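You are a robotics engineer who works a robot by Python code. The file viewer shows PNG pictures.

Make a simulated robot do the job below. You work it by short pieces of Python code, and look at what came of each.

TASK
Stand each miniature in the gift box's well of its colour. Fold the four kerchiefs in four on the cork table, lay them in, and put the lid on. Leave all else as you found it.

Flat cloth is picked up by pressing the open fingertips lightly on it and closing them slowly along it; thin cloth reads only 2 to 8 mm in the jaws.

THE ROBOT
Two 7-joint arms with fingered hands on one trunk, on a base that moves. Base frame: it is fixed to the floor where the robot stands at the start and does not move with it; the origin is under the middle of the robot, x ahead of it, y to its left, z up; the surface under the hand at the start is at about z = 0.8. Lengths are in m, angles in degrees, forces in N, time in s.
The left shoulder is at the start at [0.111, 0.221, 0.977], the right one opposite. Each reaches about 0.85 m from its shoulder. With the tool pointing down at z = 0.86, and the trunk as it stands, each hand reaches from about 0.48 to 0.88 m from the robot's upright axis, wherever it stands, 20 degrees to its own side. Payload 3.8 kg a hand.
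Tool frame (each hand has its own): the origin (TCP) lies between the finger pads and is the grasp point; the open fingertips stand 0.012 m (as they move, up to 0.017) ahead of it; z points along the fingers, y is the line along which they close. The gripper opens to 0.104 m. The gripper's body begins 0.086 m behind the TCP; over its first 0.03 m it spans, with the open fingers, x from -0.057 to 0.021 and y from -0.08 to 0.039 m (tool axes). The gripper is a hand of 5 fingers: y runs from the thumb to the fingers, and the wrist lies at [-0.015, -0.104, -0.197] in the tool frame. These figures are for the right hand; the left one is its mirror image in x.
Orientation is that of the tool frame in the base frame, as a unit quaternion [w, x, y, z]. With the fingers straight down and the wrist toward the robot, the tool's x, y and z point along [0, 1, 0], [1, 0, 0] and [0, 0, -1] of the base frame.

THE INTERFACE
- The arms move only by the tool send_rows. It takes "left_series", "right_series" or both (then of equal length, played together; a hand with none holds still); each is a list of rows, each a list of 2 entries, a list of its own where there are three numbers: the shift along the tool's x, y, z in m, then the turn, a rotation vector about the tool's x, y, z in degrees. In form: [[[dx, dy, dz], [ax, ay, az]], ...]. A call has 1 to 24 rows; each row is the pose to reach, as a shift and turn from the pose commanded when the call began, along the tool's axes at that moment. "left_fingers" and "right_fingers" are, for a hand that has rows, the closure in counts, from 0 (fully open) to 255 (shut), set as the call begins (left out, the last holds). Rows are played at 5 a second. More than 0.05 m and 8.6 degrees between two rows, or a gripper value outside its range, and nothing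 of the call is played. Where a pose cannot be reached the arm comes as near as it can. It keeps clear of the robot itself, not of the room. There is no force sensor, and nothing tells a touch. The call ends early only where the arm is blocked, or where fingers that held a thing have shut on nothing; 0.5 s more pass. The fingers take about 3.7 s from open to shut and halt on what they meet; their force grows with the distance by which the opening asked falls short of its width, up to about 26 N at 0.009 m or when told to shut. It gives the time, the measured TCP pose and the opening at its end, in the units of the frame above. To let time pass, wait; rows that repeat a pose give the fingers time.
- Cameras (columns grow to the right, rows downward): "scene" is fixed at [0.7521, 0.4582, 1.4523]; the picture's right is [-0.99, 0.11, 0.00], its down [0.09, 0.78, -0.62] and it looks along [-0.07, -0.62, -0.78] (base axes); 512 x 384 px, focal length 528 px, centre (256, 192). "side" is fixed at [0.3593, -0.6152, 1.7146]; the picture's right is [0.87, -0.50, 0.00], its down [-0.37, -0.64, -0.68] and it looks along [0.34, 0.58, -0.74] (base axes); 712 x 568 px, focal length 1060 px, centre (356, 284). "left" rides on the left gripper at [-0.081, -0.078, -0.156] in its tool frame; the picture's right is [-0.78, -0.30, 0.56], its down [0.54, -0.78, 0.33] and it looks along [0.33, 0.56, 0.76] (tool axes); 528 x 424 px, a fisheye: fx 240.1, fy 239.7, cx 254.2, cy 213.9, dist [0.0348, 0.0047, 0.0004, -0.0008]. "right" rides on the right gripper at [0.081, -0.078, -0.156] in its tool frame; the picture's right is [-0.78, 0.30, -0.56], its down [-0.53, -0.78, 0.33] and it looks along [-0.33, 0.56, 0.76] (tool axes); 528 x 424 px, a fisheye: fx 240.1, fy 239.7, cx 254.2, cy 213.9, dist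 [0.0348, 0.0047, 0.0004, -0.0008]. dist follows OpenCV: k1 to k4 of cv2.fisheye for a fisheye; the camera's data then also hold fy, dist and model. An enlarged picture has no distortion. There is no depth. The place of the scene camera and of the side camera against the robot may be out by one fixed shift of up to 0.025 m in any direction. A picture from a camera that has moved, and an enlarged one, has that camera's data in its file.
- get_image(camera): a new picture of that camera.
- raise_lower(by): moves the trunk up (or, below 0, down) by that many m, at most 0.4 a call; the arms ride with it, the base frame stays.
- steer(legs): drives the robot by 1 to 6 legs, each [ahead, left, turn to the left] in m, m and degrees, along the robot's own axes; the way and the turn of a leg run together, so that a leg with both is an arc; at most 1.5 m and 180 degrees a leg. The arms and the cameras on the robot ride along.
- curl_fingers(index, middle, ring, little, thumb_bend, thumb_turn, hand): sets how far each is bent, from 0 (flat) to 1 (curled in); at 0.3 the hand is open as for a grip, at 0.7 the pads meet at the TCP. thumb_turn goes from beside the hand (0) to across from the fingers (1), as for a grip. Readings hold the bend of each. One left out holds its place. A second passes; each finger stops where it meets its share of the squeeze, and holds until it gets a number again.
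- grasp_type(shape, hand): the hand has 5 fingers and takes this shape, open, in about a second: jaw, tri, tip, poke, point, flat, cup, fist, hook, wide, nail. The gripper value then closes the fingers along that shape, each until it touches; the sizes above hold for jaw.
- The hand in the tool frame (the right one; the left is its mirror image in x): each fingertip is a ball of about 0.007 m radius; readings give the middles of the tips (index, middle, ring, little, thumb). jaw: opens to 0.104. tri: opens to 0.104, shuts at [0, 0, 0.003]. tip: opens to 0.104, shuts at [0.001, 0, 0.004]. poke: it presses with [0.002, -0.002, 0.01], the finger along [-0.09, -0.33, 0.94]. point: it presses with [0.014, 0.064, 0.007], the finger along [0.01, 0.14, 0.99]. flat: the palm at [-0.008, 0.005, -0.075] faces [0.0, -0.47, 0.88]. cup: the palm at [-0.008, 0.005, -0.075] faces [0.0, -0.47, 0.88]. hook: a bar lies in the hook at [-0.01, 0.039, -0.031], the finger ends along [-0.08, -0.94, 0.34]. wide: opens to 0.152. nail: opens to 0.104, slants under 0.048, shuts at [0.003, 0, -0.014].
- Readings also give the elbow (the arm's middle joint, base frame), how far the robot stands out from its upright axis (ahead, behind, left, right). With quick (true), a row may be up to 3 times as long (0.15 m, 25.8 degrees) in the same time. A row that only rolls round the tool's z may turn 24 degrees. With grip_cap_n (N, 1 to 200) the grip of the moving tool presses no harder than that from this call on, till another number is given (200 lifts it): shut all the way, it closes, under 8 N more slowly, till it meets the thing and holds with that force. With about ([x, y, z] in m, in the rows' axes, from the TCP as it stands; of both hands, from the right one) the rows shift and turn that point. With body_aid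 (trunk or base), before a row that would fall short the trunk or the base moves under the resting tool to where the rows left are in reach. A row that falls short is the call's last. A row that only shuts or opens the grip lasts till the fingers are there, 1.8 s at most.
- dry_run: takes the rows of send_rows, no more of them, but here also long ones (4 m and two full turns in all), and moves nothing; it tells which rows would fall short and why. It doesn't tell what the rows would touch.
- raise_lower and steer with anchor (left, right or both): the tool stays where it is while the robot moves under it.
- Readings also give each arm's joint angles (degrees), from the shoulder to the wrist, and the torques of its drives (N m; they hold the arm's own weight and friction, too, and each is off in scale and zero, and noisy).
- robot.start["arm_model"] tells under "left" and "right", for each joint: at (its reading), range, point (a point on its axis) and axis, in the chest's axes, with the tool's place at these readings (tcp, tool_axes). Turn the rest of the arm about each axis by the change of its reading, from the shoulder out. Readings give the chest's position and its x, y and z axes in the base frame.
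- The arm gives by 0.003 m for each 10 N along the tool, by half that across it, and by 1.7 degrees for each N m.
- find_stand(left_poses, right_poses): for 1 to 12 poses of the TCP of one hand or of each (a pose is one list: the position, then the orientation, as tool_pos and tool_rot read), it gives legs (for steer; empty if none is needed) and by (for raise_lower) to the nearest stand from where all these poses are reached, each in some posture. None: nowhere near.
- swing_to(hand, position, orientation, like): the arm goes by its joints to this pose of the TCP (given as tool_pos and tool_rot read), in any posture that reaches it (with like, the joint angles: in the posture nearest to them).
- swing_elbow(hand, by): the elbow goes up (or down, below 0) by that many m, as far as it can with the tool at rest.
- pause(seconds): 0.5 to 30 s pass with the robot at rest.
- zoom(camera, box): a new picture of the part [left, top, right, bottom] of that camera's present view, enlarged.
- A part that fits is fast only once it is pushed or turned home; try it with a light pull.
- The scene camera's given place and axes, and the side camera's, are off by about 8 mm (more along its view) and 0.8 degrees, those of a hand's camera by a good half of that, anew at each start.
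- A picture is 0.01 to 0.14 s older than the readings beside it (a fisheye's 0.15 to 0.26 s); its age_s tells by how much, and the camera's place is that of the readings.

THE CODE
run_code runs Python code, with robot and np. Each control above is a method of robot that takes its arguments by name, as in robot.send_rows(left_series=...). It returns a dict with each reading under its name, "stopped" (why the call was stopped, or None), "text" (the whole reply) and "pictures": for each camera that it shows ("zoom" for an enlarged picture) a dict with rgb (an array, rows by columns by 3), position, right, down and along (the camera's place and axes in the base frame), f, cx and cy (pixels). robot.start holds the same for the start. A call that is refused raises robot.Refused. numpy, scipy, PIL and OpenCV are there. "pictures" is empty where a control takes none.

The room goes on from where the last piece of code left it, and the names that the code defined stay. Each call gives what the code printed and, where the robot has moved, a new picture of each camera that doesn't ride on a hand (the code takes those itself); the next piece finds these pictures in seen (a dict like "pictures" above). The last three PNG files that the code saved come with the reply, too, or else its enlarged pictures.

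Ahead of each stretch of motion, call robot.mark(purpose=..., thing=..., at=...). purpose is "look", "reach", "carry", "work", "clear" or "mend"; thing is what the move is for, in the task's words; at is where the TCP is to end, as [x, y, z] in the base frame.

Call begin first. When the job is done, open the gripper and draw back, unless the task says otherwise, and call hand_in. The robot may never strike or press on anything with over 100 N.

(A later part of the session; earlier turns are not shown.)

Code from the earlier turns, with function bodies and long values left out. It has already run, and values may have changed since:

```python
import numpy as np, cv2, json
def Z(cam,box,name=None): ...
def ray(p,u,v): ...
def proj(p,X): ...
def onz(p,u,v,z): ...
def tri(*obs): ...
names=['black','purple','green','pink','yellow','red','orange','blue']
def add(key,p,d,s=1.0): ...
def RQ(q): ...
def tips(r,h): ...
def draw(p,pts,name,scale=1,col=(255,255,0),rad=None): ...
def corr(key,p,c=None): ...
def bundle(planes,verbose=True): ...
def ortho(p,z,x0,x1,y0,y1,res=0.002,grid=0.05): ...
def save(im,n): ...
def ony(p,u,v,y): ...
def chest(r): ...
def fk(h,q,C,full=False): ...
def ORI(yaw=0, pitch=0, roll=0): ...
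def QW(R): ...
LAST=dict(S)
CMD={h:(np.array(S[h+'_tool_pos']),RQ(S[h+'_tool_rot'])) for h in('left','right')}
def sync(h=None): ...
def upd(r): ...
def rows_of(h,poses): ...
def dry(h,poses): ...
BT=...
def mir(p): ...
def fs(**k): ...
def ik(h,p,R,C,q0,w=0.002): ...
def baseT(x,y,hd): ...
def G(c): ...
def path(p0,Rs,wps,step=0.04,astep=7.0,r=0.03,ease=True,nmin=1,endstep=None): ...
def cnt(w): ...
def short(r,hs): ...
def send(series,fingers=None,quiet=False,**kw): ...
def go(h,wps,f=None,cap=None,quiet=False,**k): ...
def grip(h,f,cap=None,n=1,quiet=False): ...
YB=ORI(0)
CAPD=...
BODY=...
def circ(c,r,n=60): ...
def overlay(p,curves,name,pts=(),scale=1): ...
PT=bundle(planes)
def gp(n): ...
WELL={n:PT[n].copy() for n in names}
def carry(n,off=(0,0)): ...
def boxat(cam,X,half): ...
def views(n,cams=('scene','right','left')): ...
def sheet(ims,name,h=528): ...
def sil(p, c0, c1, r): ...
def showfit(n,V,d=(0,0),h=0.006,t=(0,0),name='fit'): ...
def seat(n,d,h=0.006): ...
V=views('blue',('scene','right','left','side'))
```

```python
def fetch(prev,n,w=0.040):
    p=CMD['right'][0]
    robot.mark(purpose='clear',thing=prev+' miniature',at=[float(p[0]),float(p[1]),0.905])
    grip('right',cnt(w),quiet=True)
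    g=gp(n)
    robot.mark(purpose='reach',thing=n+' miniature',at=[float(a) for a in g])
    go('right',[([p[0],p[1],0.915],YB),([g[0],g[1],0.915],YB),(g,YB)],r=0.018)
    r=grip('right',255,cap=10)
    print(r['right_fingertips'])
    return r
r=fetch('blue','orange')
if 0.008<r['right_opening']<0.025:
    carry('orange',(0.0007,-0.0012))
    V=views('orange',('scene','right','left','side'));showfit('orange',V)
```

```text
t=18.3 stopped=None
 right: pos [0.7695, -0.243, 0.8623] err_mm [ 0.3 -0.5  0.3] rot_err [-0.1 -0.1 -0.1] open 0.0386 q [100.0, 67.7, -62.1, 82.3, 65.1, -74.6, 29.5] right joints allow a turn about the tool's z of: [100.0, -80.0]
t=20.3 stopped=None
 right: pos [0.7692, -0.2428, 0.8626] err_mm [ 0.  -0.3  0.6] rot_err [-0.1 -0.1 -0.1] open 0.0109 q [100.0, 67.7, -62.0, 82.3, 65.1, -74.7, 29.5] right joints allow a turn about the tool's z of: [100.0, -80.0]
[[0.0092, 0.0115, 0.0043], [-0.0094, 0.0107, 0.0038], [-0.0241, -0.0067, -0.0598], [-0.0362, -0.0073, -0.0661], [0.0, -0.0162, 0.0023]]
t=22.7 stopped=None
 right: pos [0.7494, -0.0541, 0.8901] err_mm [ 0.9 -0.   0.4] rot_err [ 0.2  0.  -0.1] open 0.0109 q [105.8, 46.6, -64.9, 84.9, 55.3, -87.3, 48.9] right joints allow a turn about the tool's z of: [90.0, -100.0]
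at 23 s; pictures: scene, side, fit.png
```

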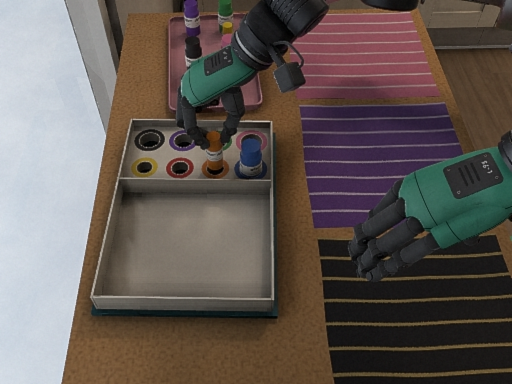

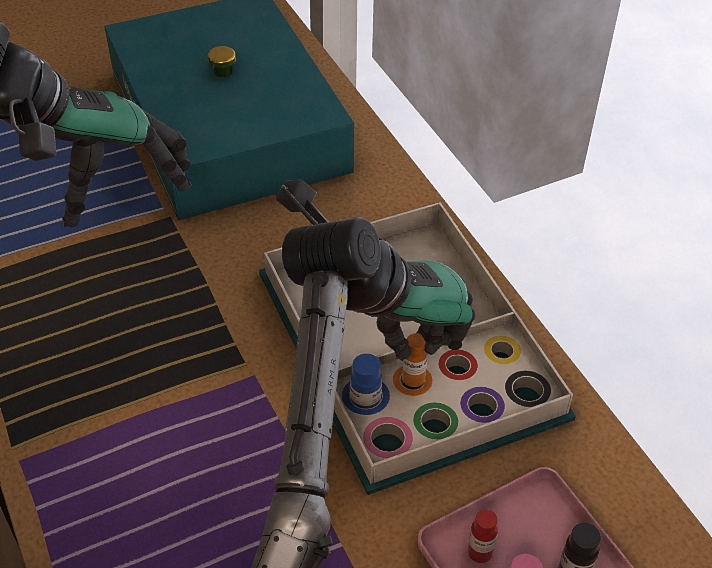

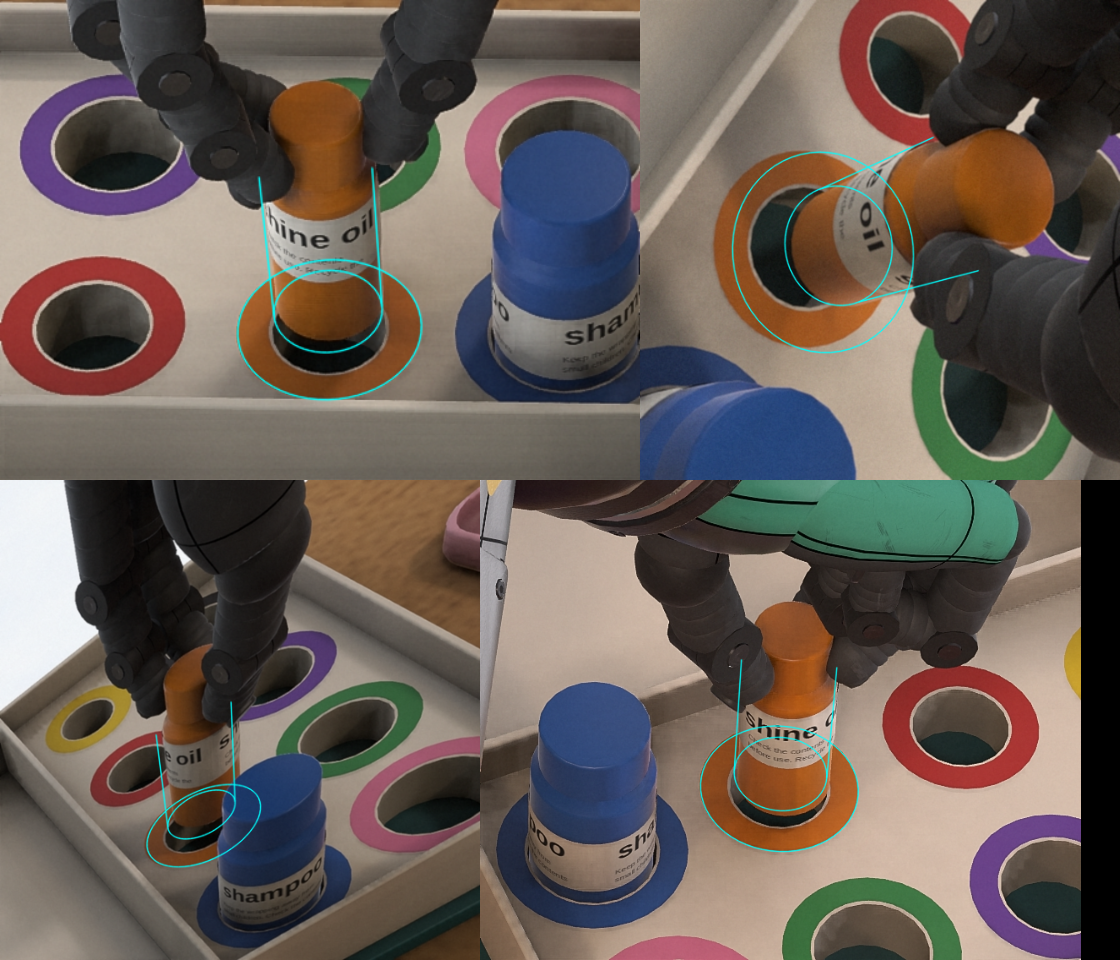

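```python
seat('orange',(0.1,-1.9),h=0.0063)
V=views('orange',('scene','side'));showfit('orange',V,h=-0.018)
```

```text
t=24.9 stopped=None
 right: pos [0.7488, -0.0521, 0.8664] err_mm [0.4 0.1 1. ] rot_err [ 0.1 -0.1 -0.1] open 0.0109 q [103.1, 47.3, -65.3, 86.3, 54.0, -85.2, 50.4] right joints allow a turn about the tool's z of: [90.0, -100.0]
at 25 s; pictures: scene, side, fit.png
```

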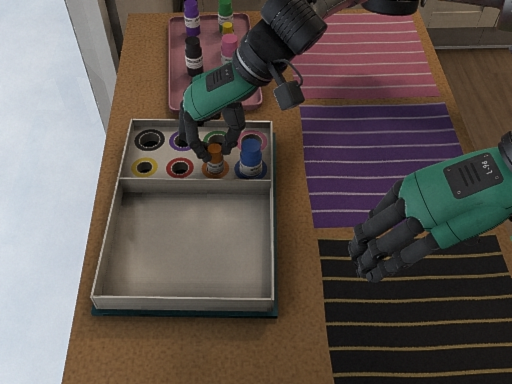

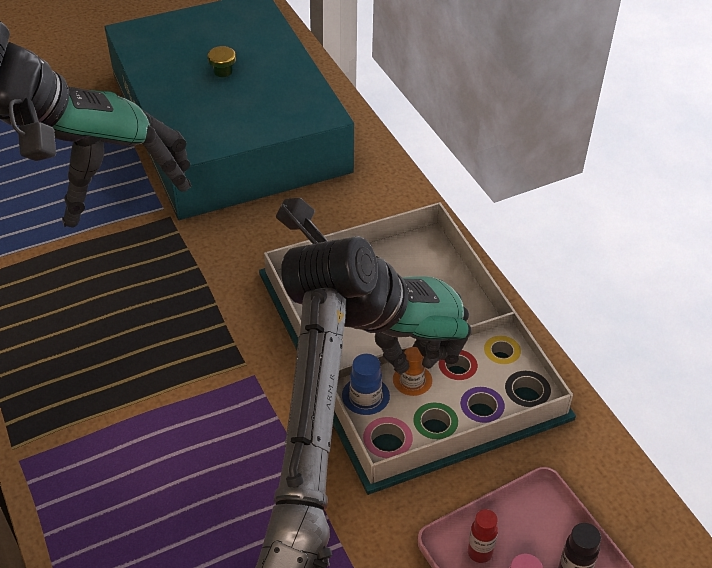

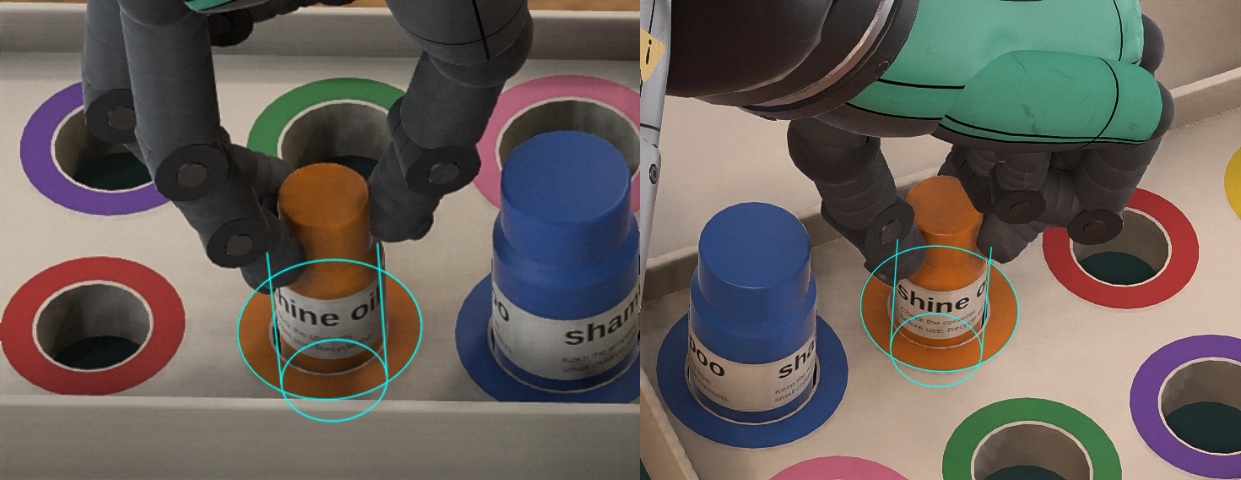

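```python
def fetch(prev,n,w=None):
    p=CMD['right'][0]
    robot.mark(purpose='clear',thing=prev+' miniature',at=[float(p[0]),float(p[1]),0.905])
    grip('right',cnt(CAPD[prev]+0.009),quiet=True)
    g=gp(n); w=w or CAPD[n]+0.016
    robot.mark(purpose='reach',thing=n+' miniature',at=[float(a) for a in g])
    w=max(w,CAPD[prev]+0.009)
    if w>CAPD[prev]+0.013:
        pp=path(*CMD['right'],[([p[0],p[1],0.915],YB),([g[0],g[1],0.915],YB),(g,YB)],r=0.018)
        send({'right':pp},{'right':cnt(min(w,CAPD[prev]+0.018))})
    else:
        go('right',[([p[0],p[1],0.915],YB),([g[0],g[1],0.915],YB),(g,YB)],r=0.018)
    r=grip('right',255,cap=10)
    print(r['right_fingertips'])
    return r
r=fetch('orange','red',0.034)
if 0.005<r['right_opening']<0.025:
    carry('red',(0.0005,0.0005))
    V=views('red',('scene','right','left','side'));showfit('red',V)
```

```text
t=28.7 stopped=None
 right: pos [0.7056, -0.2422, 0.8613] err_mm [ 0.  -0.2 -0.5] rot_err [ 0.2 -0.1 -0.1] open 0.0331 q [96.4, 79.5, -61.1, 100.1, 68.0, -74.9, 37.2] right joints allow a turn about the tool's z of: [130.0, -110.0]
t=30.5 stopped=None
 right: pos [0.7051, -0.2419, 0.8614] err_mm [-0.5  0.1 -0.4] rot_err [ 0.2 -0.1 -0.1] open 0.0121 q [96.4, 79.6, -61.0, 100.2, 68.0, -75.0, 37.3] right joints allow a turn about the tool's z of: [130.0, -110.0]
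[[0.0097, 0.0105, 0.0055], [-0.0086, 0.0131, 0.0041], [-0.0245, -0.0075, -0.06], [-0.036, -0.0066, -0.0665], [-0.0004, -0.0161, 0.0037]]
t=33.1 stopped=None
 right: pos [0.8005, -0.0591, 0.8895] err_mm [-0.  -0.2  0. ] rot_err [-0.3  0.  -0.1] open 0.0105 q [108.3, 39.7, -65.9, 68.5, 54.4, -82.4, 40.8] right joints allow a turn about the tool's z of: [60.0, -70.0]
at 33 s; pictures: scene, side, fit.png
```

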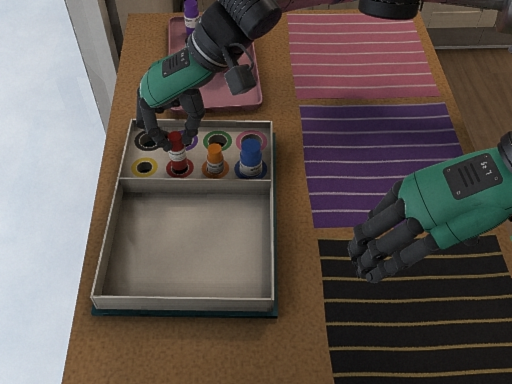

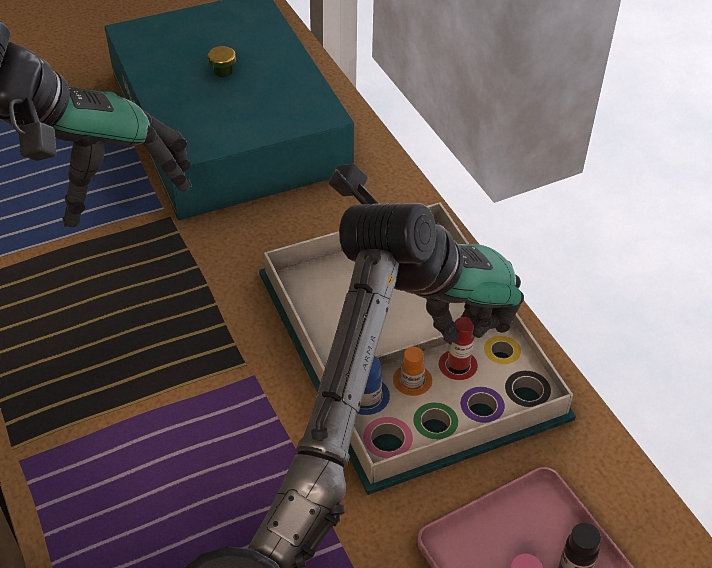

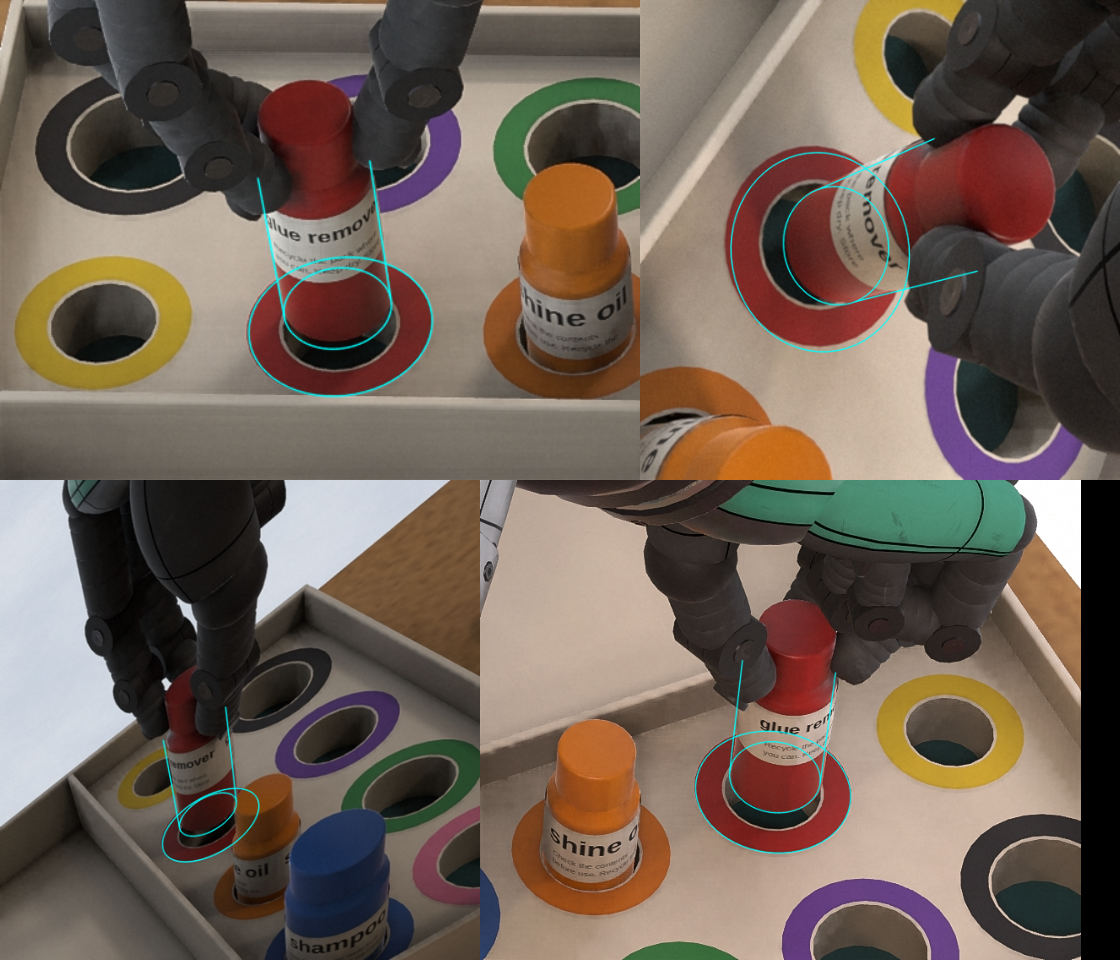

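```python
def seated(n):
    e=np.array(LAST['right_tool_pos'])-CMD['right'][0]
    p=corr('scene',G('scene'))
    V=views(n,('scene','side'));showfit(n,V,h=-0.018,name='seat')
    return e[2]<0.0025 and not LAST['stopped']
seat('red',(0.1,-1.1),h=0.0065)
print(seated('red'))
```

```text
t=34.7 stopped=None
 right: pos [0.8, -0.0581, 0.8653] err_mm [-0.4 -0.3  0.3] rot_err [-0.2 -0.1 -0.2] open 0.0101 q [105.5, 40.5, -66.0, 70.2, 53.4, -80.5, 42.3] right joints allow a turn about the tool's z of: [60.0, -70.0]
True
at 35 s; pictures: scene, side, seat.png
```

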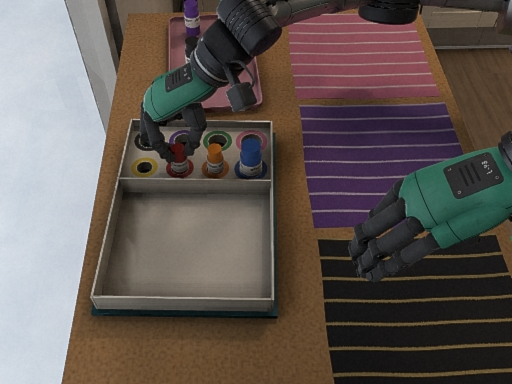

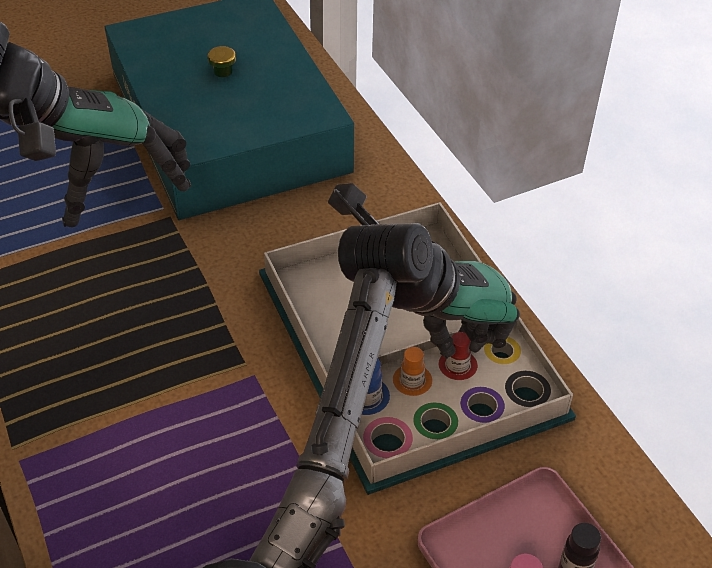

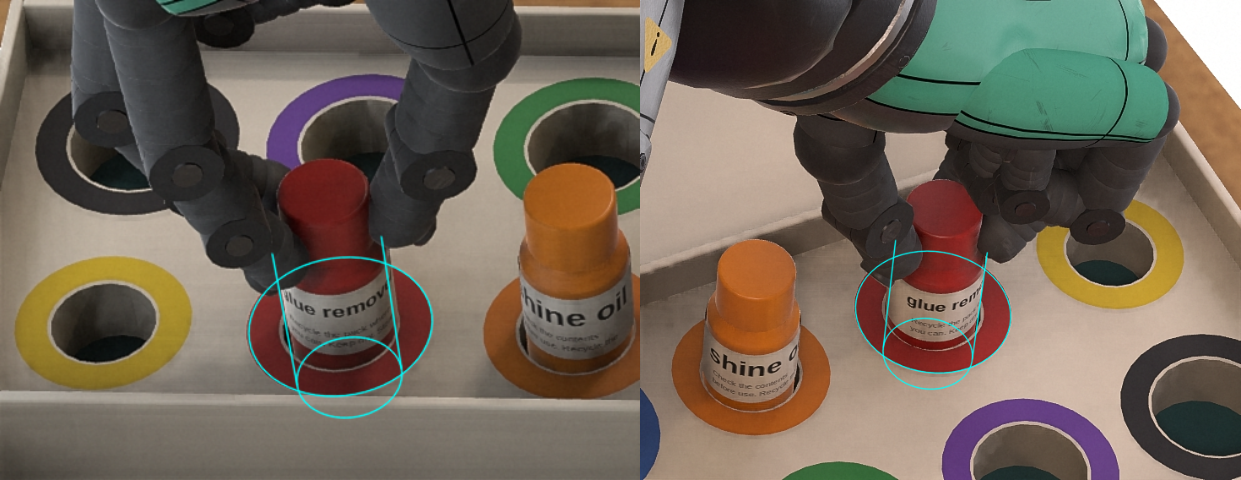

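```python
def carry(n,off=(0,0),zend=None):
    p=CMD['right'][0];w=WELL[n];L=p[2]-0.808
    tx,ty=w[0]-0.001+off[0],w[1]+off[1]
    robot.mark(purpose='carry',thing=n+' miniature',at=[float(tx),float(ty),float(p[2])+0.003])
    zc=0.898+L; ze=zc if zend is None else zend+L
    wps=[([p[0],p[1],zc],YB)]
    if zend is not None: wps.append(([p[0]+(tx-p[0])*0.45,p[1]+(ty-p[1])*0.45,zc],YB))
    wps+=[([tx,ty,ze],YB),([tx,ty,0.8297+0.006+L],YB)]
    pp=path(*CMD['right'],wps,r=0.025)
    d=dry('right',pp)
    if 'every row' not in d: print(d); return None
    return send({'right':pp})
BT['yellow'][2]=0.862
r=fetch('red','yellow',0.032)
if 0.004<r['right_opening']<0.025:
    carry('yellow',(0.0005,0.001),zend=0.875)
    V=views('yellow',('scene','right','left','side'));showfit('yellow',V)
```

```text
t=39.2 stopped=None
 right: pos [0.7045, -0.363, 0.8562] err_mm [-0.3 -0.4  0.2] rot_err [-0.1 -0.1 -0.2] open 0.0277 q [92.4, 89.8, -59.1, 90.8, 78.2, -67.0, 19.3] right joints allow a turn about the tool's z of: [140.0, -80.0]
t=40.9 stopped=None
 right: pos [0.7047, -0.3628, 0.8559] err_mm [-0.1 -0.2 -0.1] rot_err [-0.1 -0.1 -0.2] open 0.0074 q [92.3, 89.9, -59.1, 90.8, 78.2, -67.0, 19.4] right joints allow a turn about the tool's z of: [140.0, -80.0]
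[[0.0085, 0.011, 0.0054], [-0.0095, 0.0109, 0.0039], [-0.0248, -0.0087, -0.0605], [-0.036, -0.0078, -0.0656], [-0.0015, -0.0144, 0.0035]]
t=44.1 stopped=None
 right: pos [0.8523, -0.0647, 0.8842] err_mm [-0.7  0.2  0.5] rot_err [-0.3  0.  -0.2] open 0.0086 q [110.5, 29.2, -63.5, 45.7, 52.2, -76.1, 29.6] right joints allow a turn about the tool's z of: [30.0, -40.0]
at 44 s; pictures: scene, side, fit.png
```

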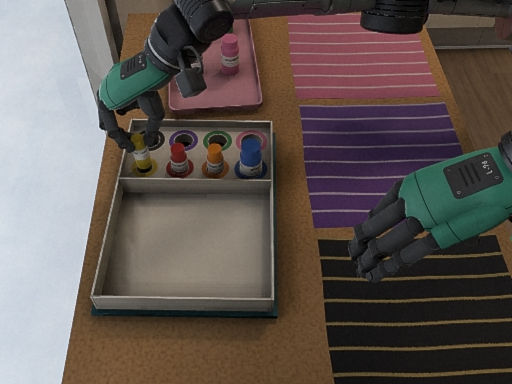

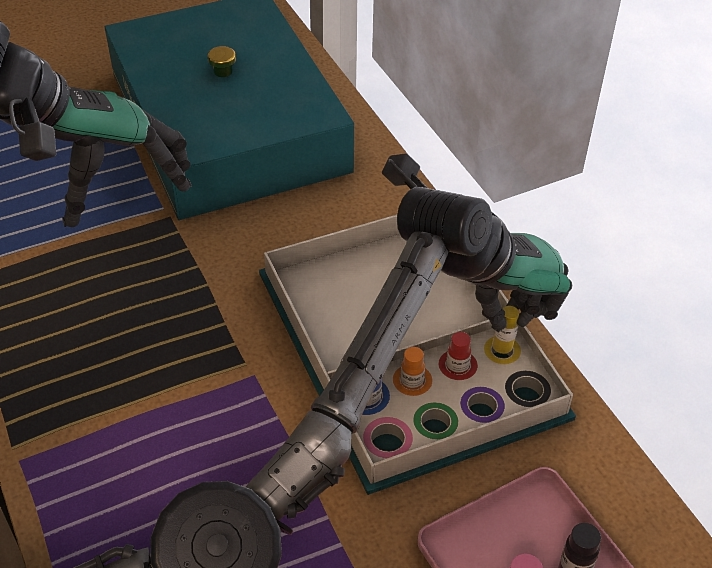

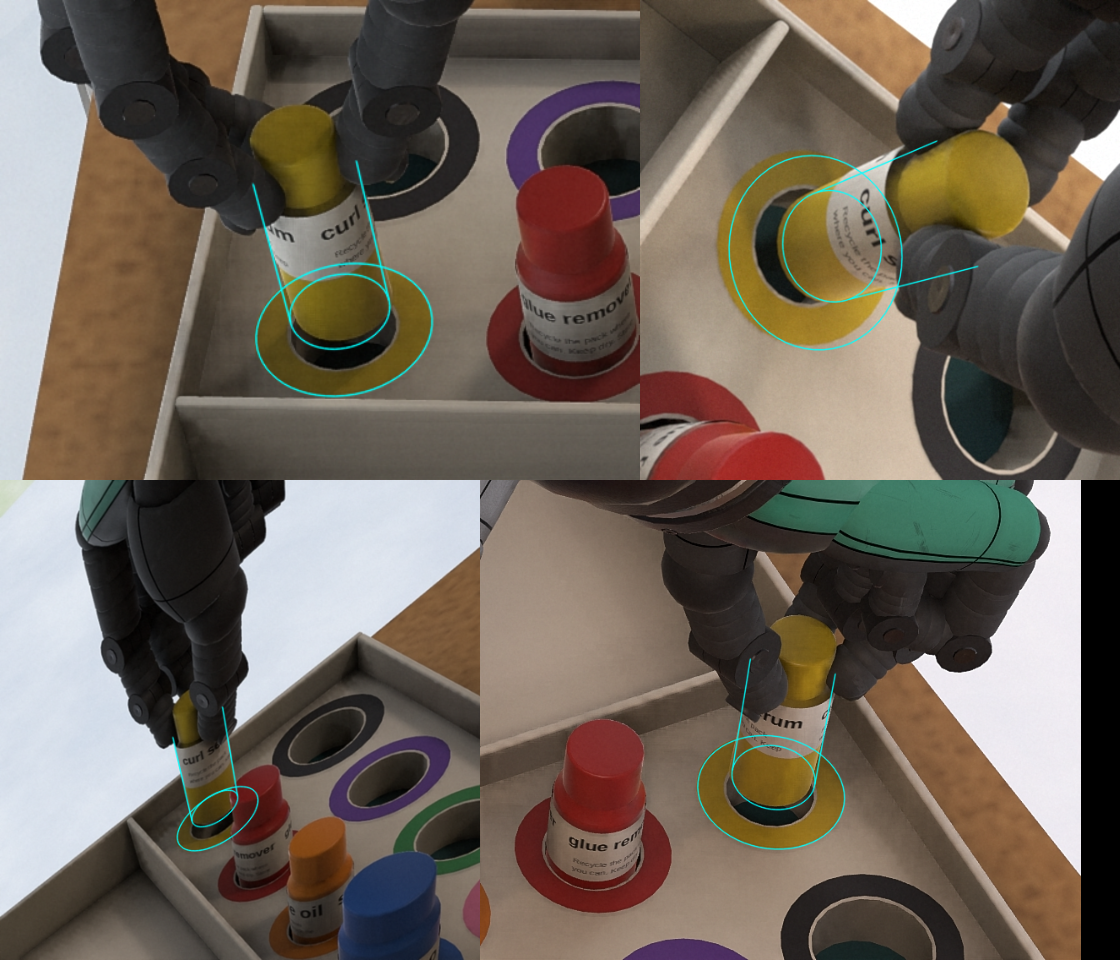

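```python
seat('yellow',(0.2,-0.7),h=0.007)
print(seated('yellow'))
```

```text
t=45.4 stopped=None
 right: pos [0.8531, -0.0645, 0.8595] err_mm [ 0.3 -0.3  0.8] rot_err [-0.2  0.  -0.2] open 0.0082 q [108.3, 30.5, -65.5, 47.5, 53.0, -73.5, 31.5] right joints allow a turn about the tool's z of: [40.0, -40.0]
True
at 45 s; pictures: scene, side, seat.png
```

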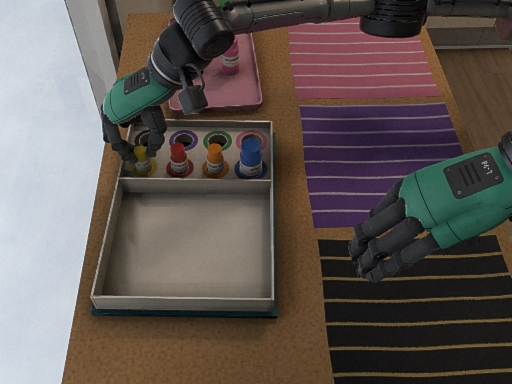

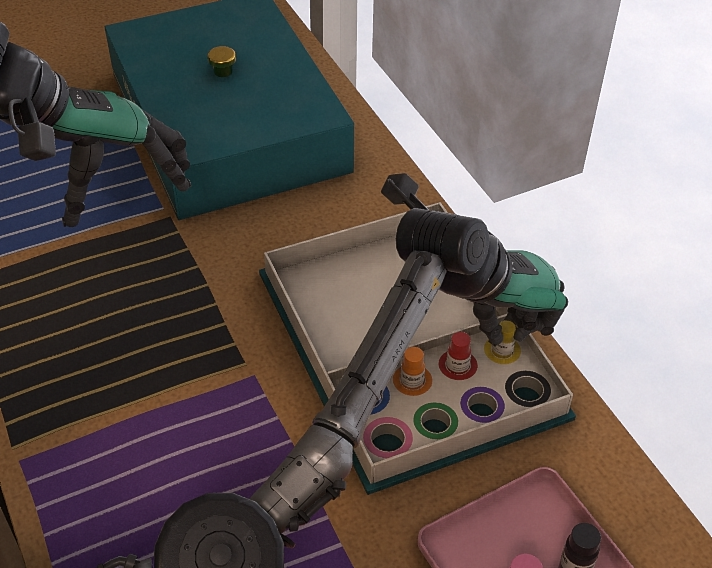

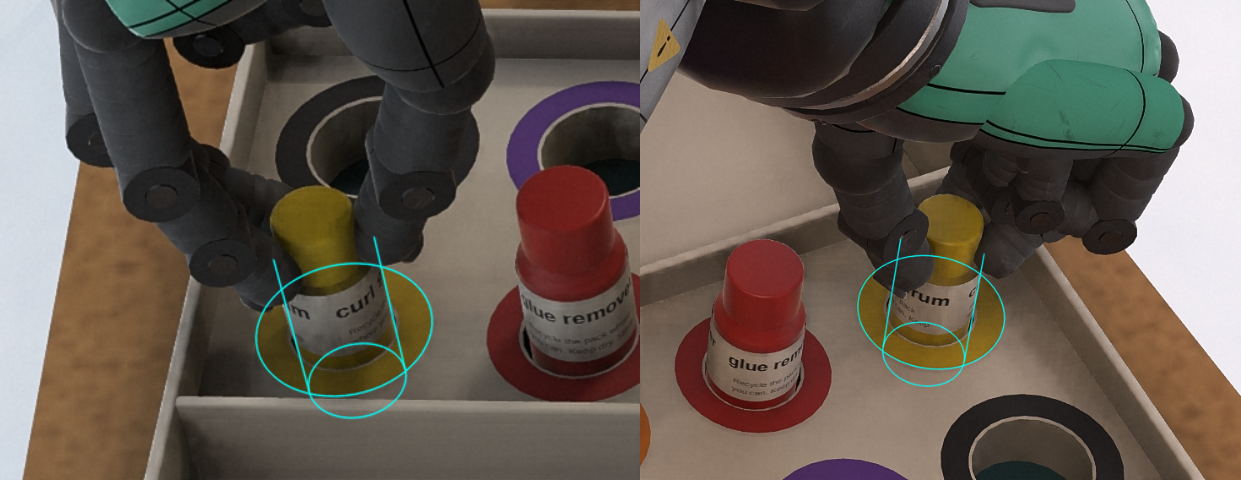

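```python
def fetch(prev,n,w=None):
    p=CMD['right'][0]
    robot.mark(purpose='clear',thing=prev+' miniature',at=[float(p[0]),float(p[1]),0.905])
    grip('right',cnt(CAPD[prev]+0.009),quiet=True)
    g=gp(n); w=w or CAPD[n]+0.016
    robot.mark(purpose='reach',thing=n+' miniature',at=[float(a) for a in g])
    pp=path(*CMD['right'],[([p[0],p[1],0.915],YB),([g[0],g[1],0.915],YB),(g,YB)],r=0.018)
    send({'right':pp},{'right':cnt(w)})
    r=grip('right',255,cap=10)
    print(r['right_fingertips'])
    return r
r=fetch('yellow','pink',0.043)
if 0.012<r['right_opening']<0.03:
    carry('pink',(0.0005,0.0))
    V=views('pink',('scene','right','left','side'));showfit('pink',V)
```

```text
t=49.7 stopped=None
 right: pos [0.7047, -0.3017, 0.8691] err_mm [-0.4  0.2  0. ] rot_err [-0.1 -0.1 -0.1] open 0.0406 q [94.0, 84.9, -57.4, 96.3, 72.8, -72.8, 28.4] right joints allow a turn about the tool's z of: [130.0, -100.0]
t=51.7 stopped=None
 right: pos [0.705, -0.3019, 0.8689] err_mm [-0.1  0.  -0.2] rot_err [-0.1 -0.1 -0.1] open 0.0222 q [94.0, 84.9, -57.4, 96.2, 72.8, -72.8, 28.4] right joints allow a turn about the tool's z of: [130.0, -100.0]
[[0.0095, 0.0183, 0.0043], [-0.0086, 0.0187, 0.004], [-0.0252, -0.0058, -0.0645], [-0.0369, -0.0056, -0.0683], [-0.001, -0.0171, 0.0035]]
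t=54.1 stopped=None
 right: pos [0.6889, -0.1013, 0.8968] err_mm [-0.1  0.4  0. ] rot_err [-0.1 -0.1 -0.1] open 0.0222 q [102.1, 60.3, -59.9, 103.0, 59.6, -91.3, 52.2] right joints allow a turn about the tool's z of: [120.0, -130.0]
at 54 s; pictures: scene, side, fit.png
```

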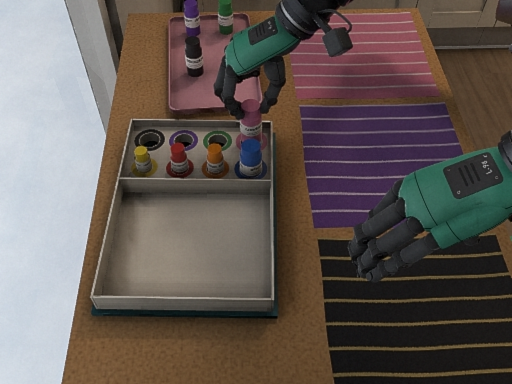

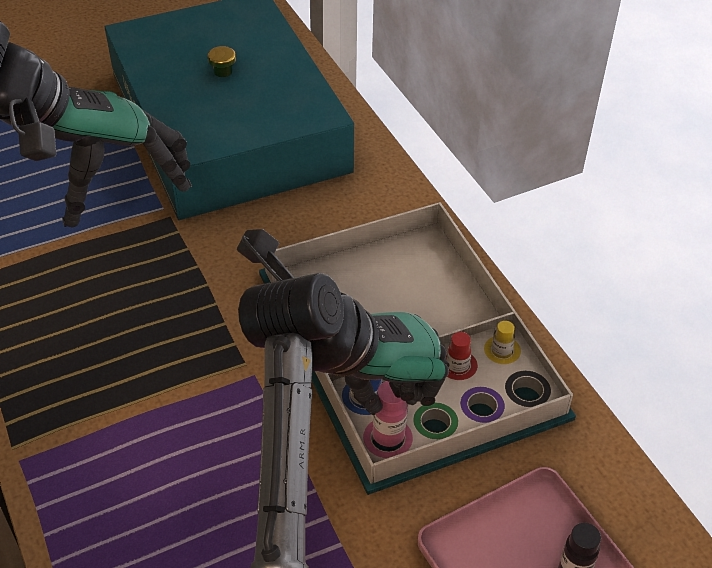

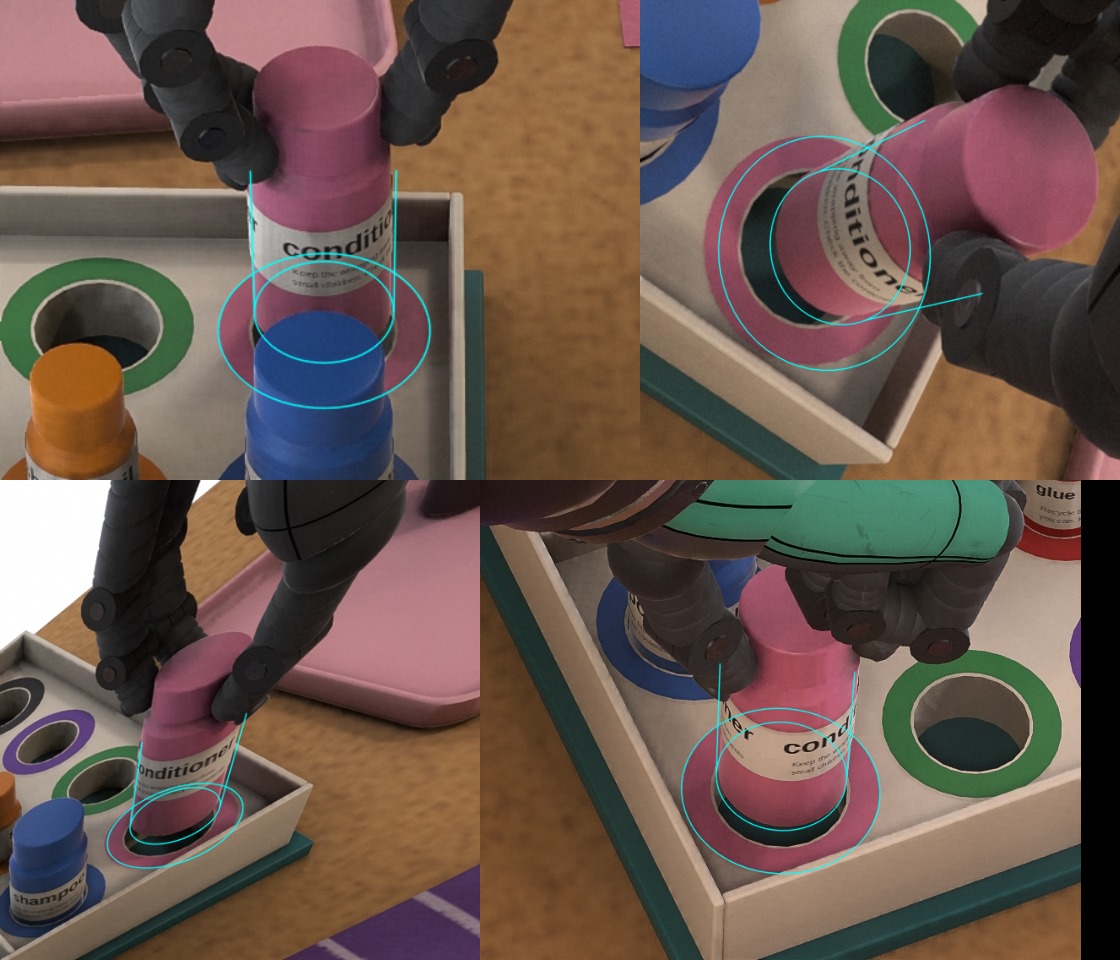

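```python
seat('pink',(0.5,-0.9),h=0.0063)
print(seated('pink'))
```

```text
t=55.4 stopped=None
 right: pos [0.6881, -0.1007, 0.8734] err_mm [-0.4  0.1  0.9] rot_err [-0.1 -0.1 -0.1] open 0.0222 q [99.2, 61.4, -60.5, 104.6, 58.2, -88.8, 53.6] right joints allow a turn about the tool's z of: [120.0, -130.0]
True
at 55 s; pictures: scene, side, seat.png
```

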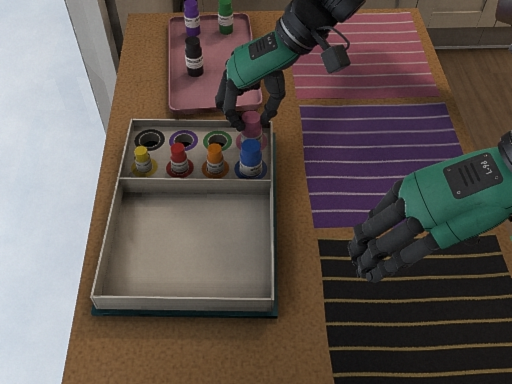

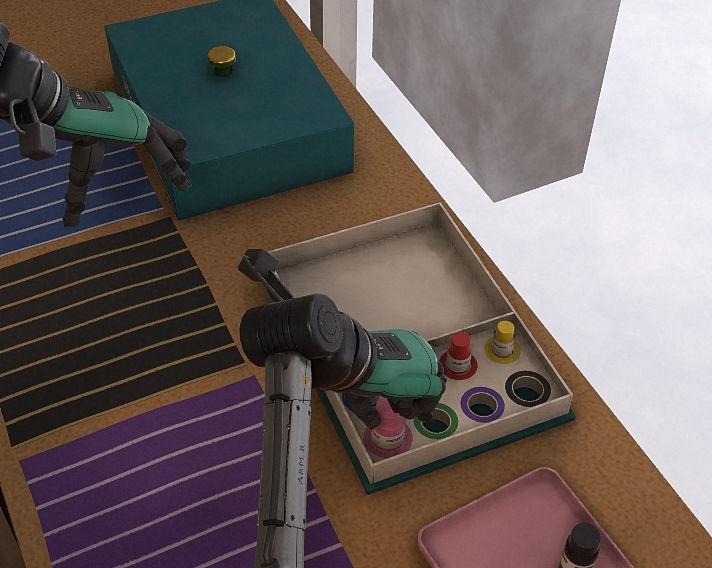

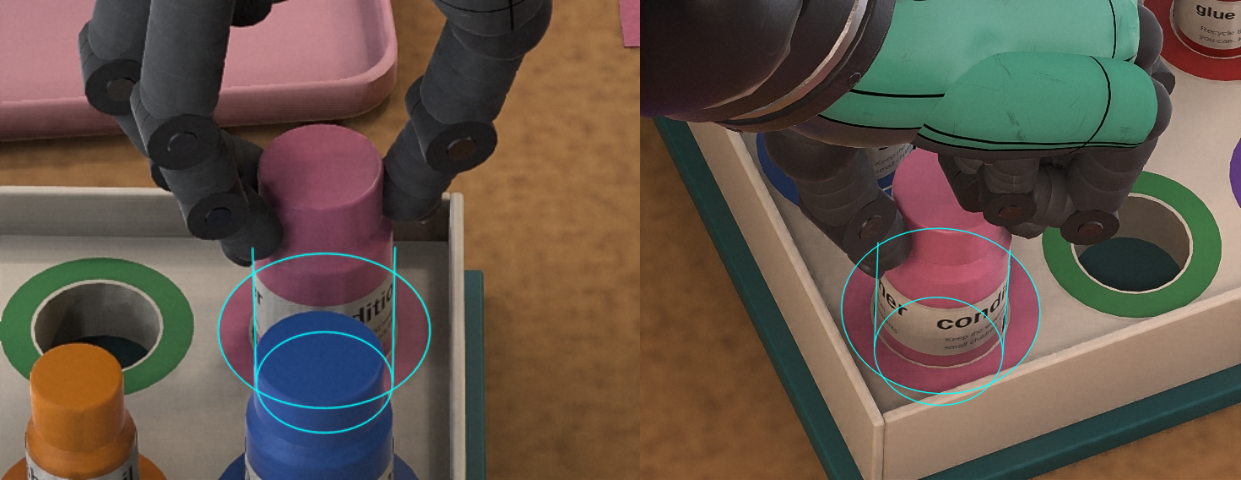

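```python
r=fetch('pink','green',0.041)
if 0.010<r['right_opening']<0.03:
    carry('green',(0.0003,0.0008))
    V=views('green',('scene','right','left','side'));showfit('green',V)
```

```text
t=59.8 stopped=None
 right: pos [0.7034, -0.423, 0.8682] err_mm [-1.  -1.3  0.5] rot_err [-0.2  0.   0. ] open 0.0406 q [90.2, 91.2, -55.4, 81.9, 83.2, -67.2, 8.2] right joints allow a turn about the tool's z of: [90.0, -60.0]
t=61.8 stopped=None
 right: pos [0.7041, -0.4222, 0.8683] err_mm [-0.3 -0.5  0.6] rot_err [-0.1 -0.1  0. ] open 0.0168 q [90.2, 91.1, -55.4, 81.9, 83.1, -67.2, 8.3] right joints allow a turn about the tool's z of: [90.0, -60.0]
[[0.0085, 0.016, 0.0038], [-0.0073, 0.0145, 0.0044], [-0.0249, -0.0066, -0.0616], [-0.0355, -0.0082, -0.0669], [0.0003, -0.0155, 0.003]]
t=64.9 stopped=None
 right: pos [0.7413, -0.1074, 0.8962] err_mm [ 0.2 -0.   0.8] rot_err [ 0.1 -0.1 -0.2] open 0.0164 q [102.9, 54.3, -59.9, 89.4, 57.2, -87.8, 44.7] right joints allow a turn about the tool's z of: [100.0, -100.0]
at 65 s; pictures: scene, side, fit.png
```

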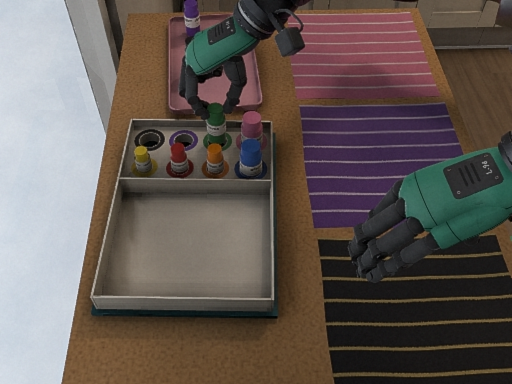

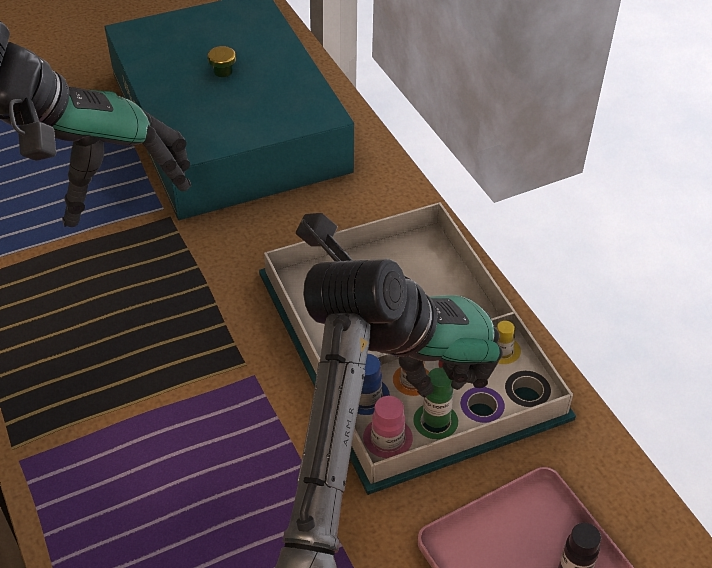

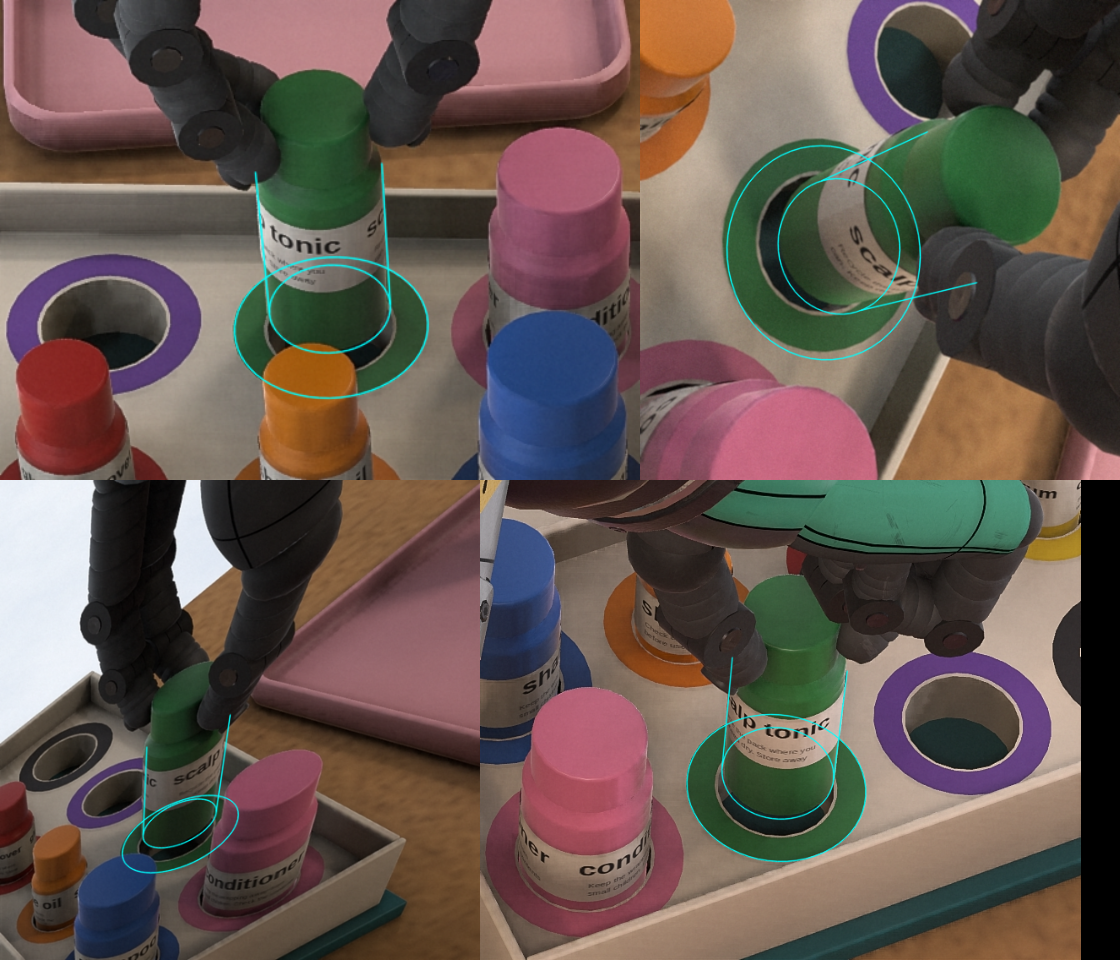

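```python
seat('green',(0.0,-0.3),h=0.0063)
print(seated('green'))
```

```text
t=66.3 stopped=None
 right: pos [0.7408, -0.1073, 0.8729] err_mm [-0.3 -0.2  1.8] rot_err [ 0.1 -0.1 -0.2] open 0.0164 q [100.0, 55.3, -60.2, 90.9, 56.2, -85.5, 46.0] right joints allow a turn about the tool's z of: [100.0, -100.0]
True
at 66 s; pictures: scene, side, seat.png
```

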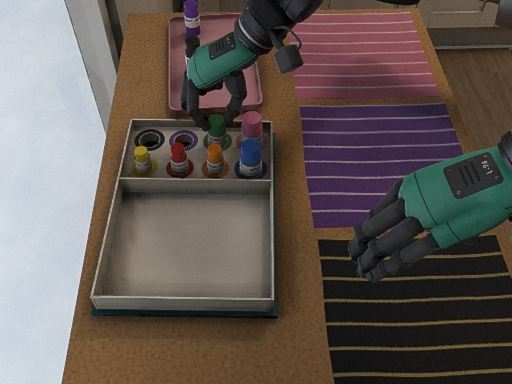

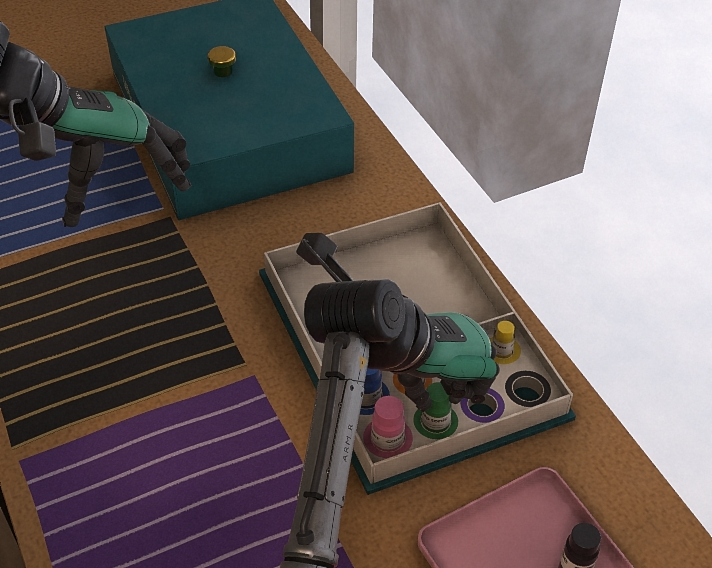

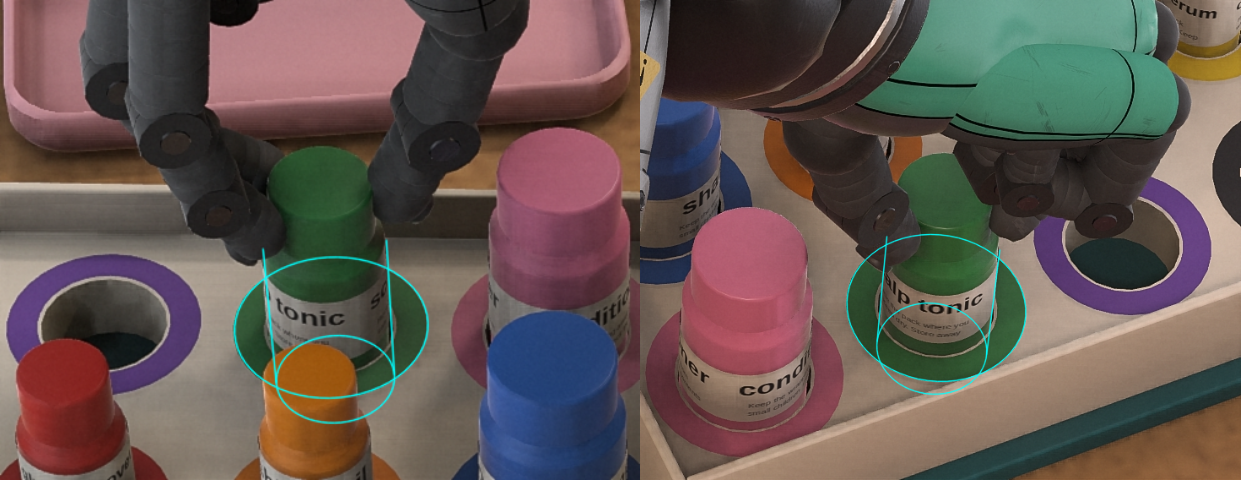

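```python
r=fetch('green','purple',0.042)
if 0.010<r['right_opening']<0.03:
    carry('purple',(0.0003,0.0008))
    V=views('purple',('scene','right','left','side'));showfit('purple',V)
```

```text
t=70.8 stopped=None
 right: pos [0.7677, -0.4224, 0.8672] err_mm [-0.5 -0.4  1. ] rot_err [-0.1  0.1  0. ] open 0.0421 q [95.7, 74.5, -52.4, 61.7, 74.6, -71.2, 0.5] right joints allow a turn about the tool's z of: [100.0, -30.0]
t=72.7 stopped=None
 right: pos [0.7675, -0.4224, 0.867] err_mm [-0.7 -0.4  0.8] rot_err [-0.1  0.1  0. ] open 0.016 q [95.7, 74.5, -52.4, 61.7, 74.5, -71.2, 0.5] right joints allow a turn about the tool's z of: [100.0, -30.0]
[[0.0086, 0.0141, 0.0046], [-0.009, 0.014, 0.0042], [-0.0258, -0.0071, -0.0595], [-0.0356, -0.008, -0.0665], [0.0001, -0.0189, 0.0035]]
t=75.7 stopped=None
 right: pos [0.7936, -0.114, 0.8945] err_mm [ 0.1 -0.2  0.6] rot_err [-0.1  0.1 -0.1] open 0.0172 q [105.4, 47.2, -61.0, 73.4, 55.6, -83.4, 36.8] right joints allow a turn about the tool's z of: [70.0, -70.0]
at 76 s; pictures: scene, side, fit.png
```

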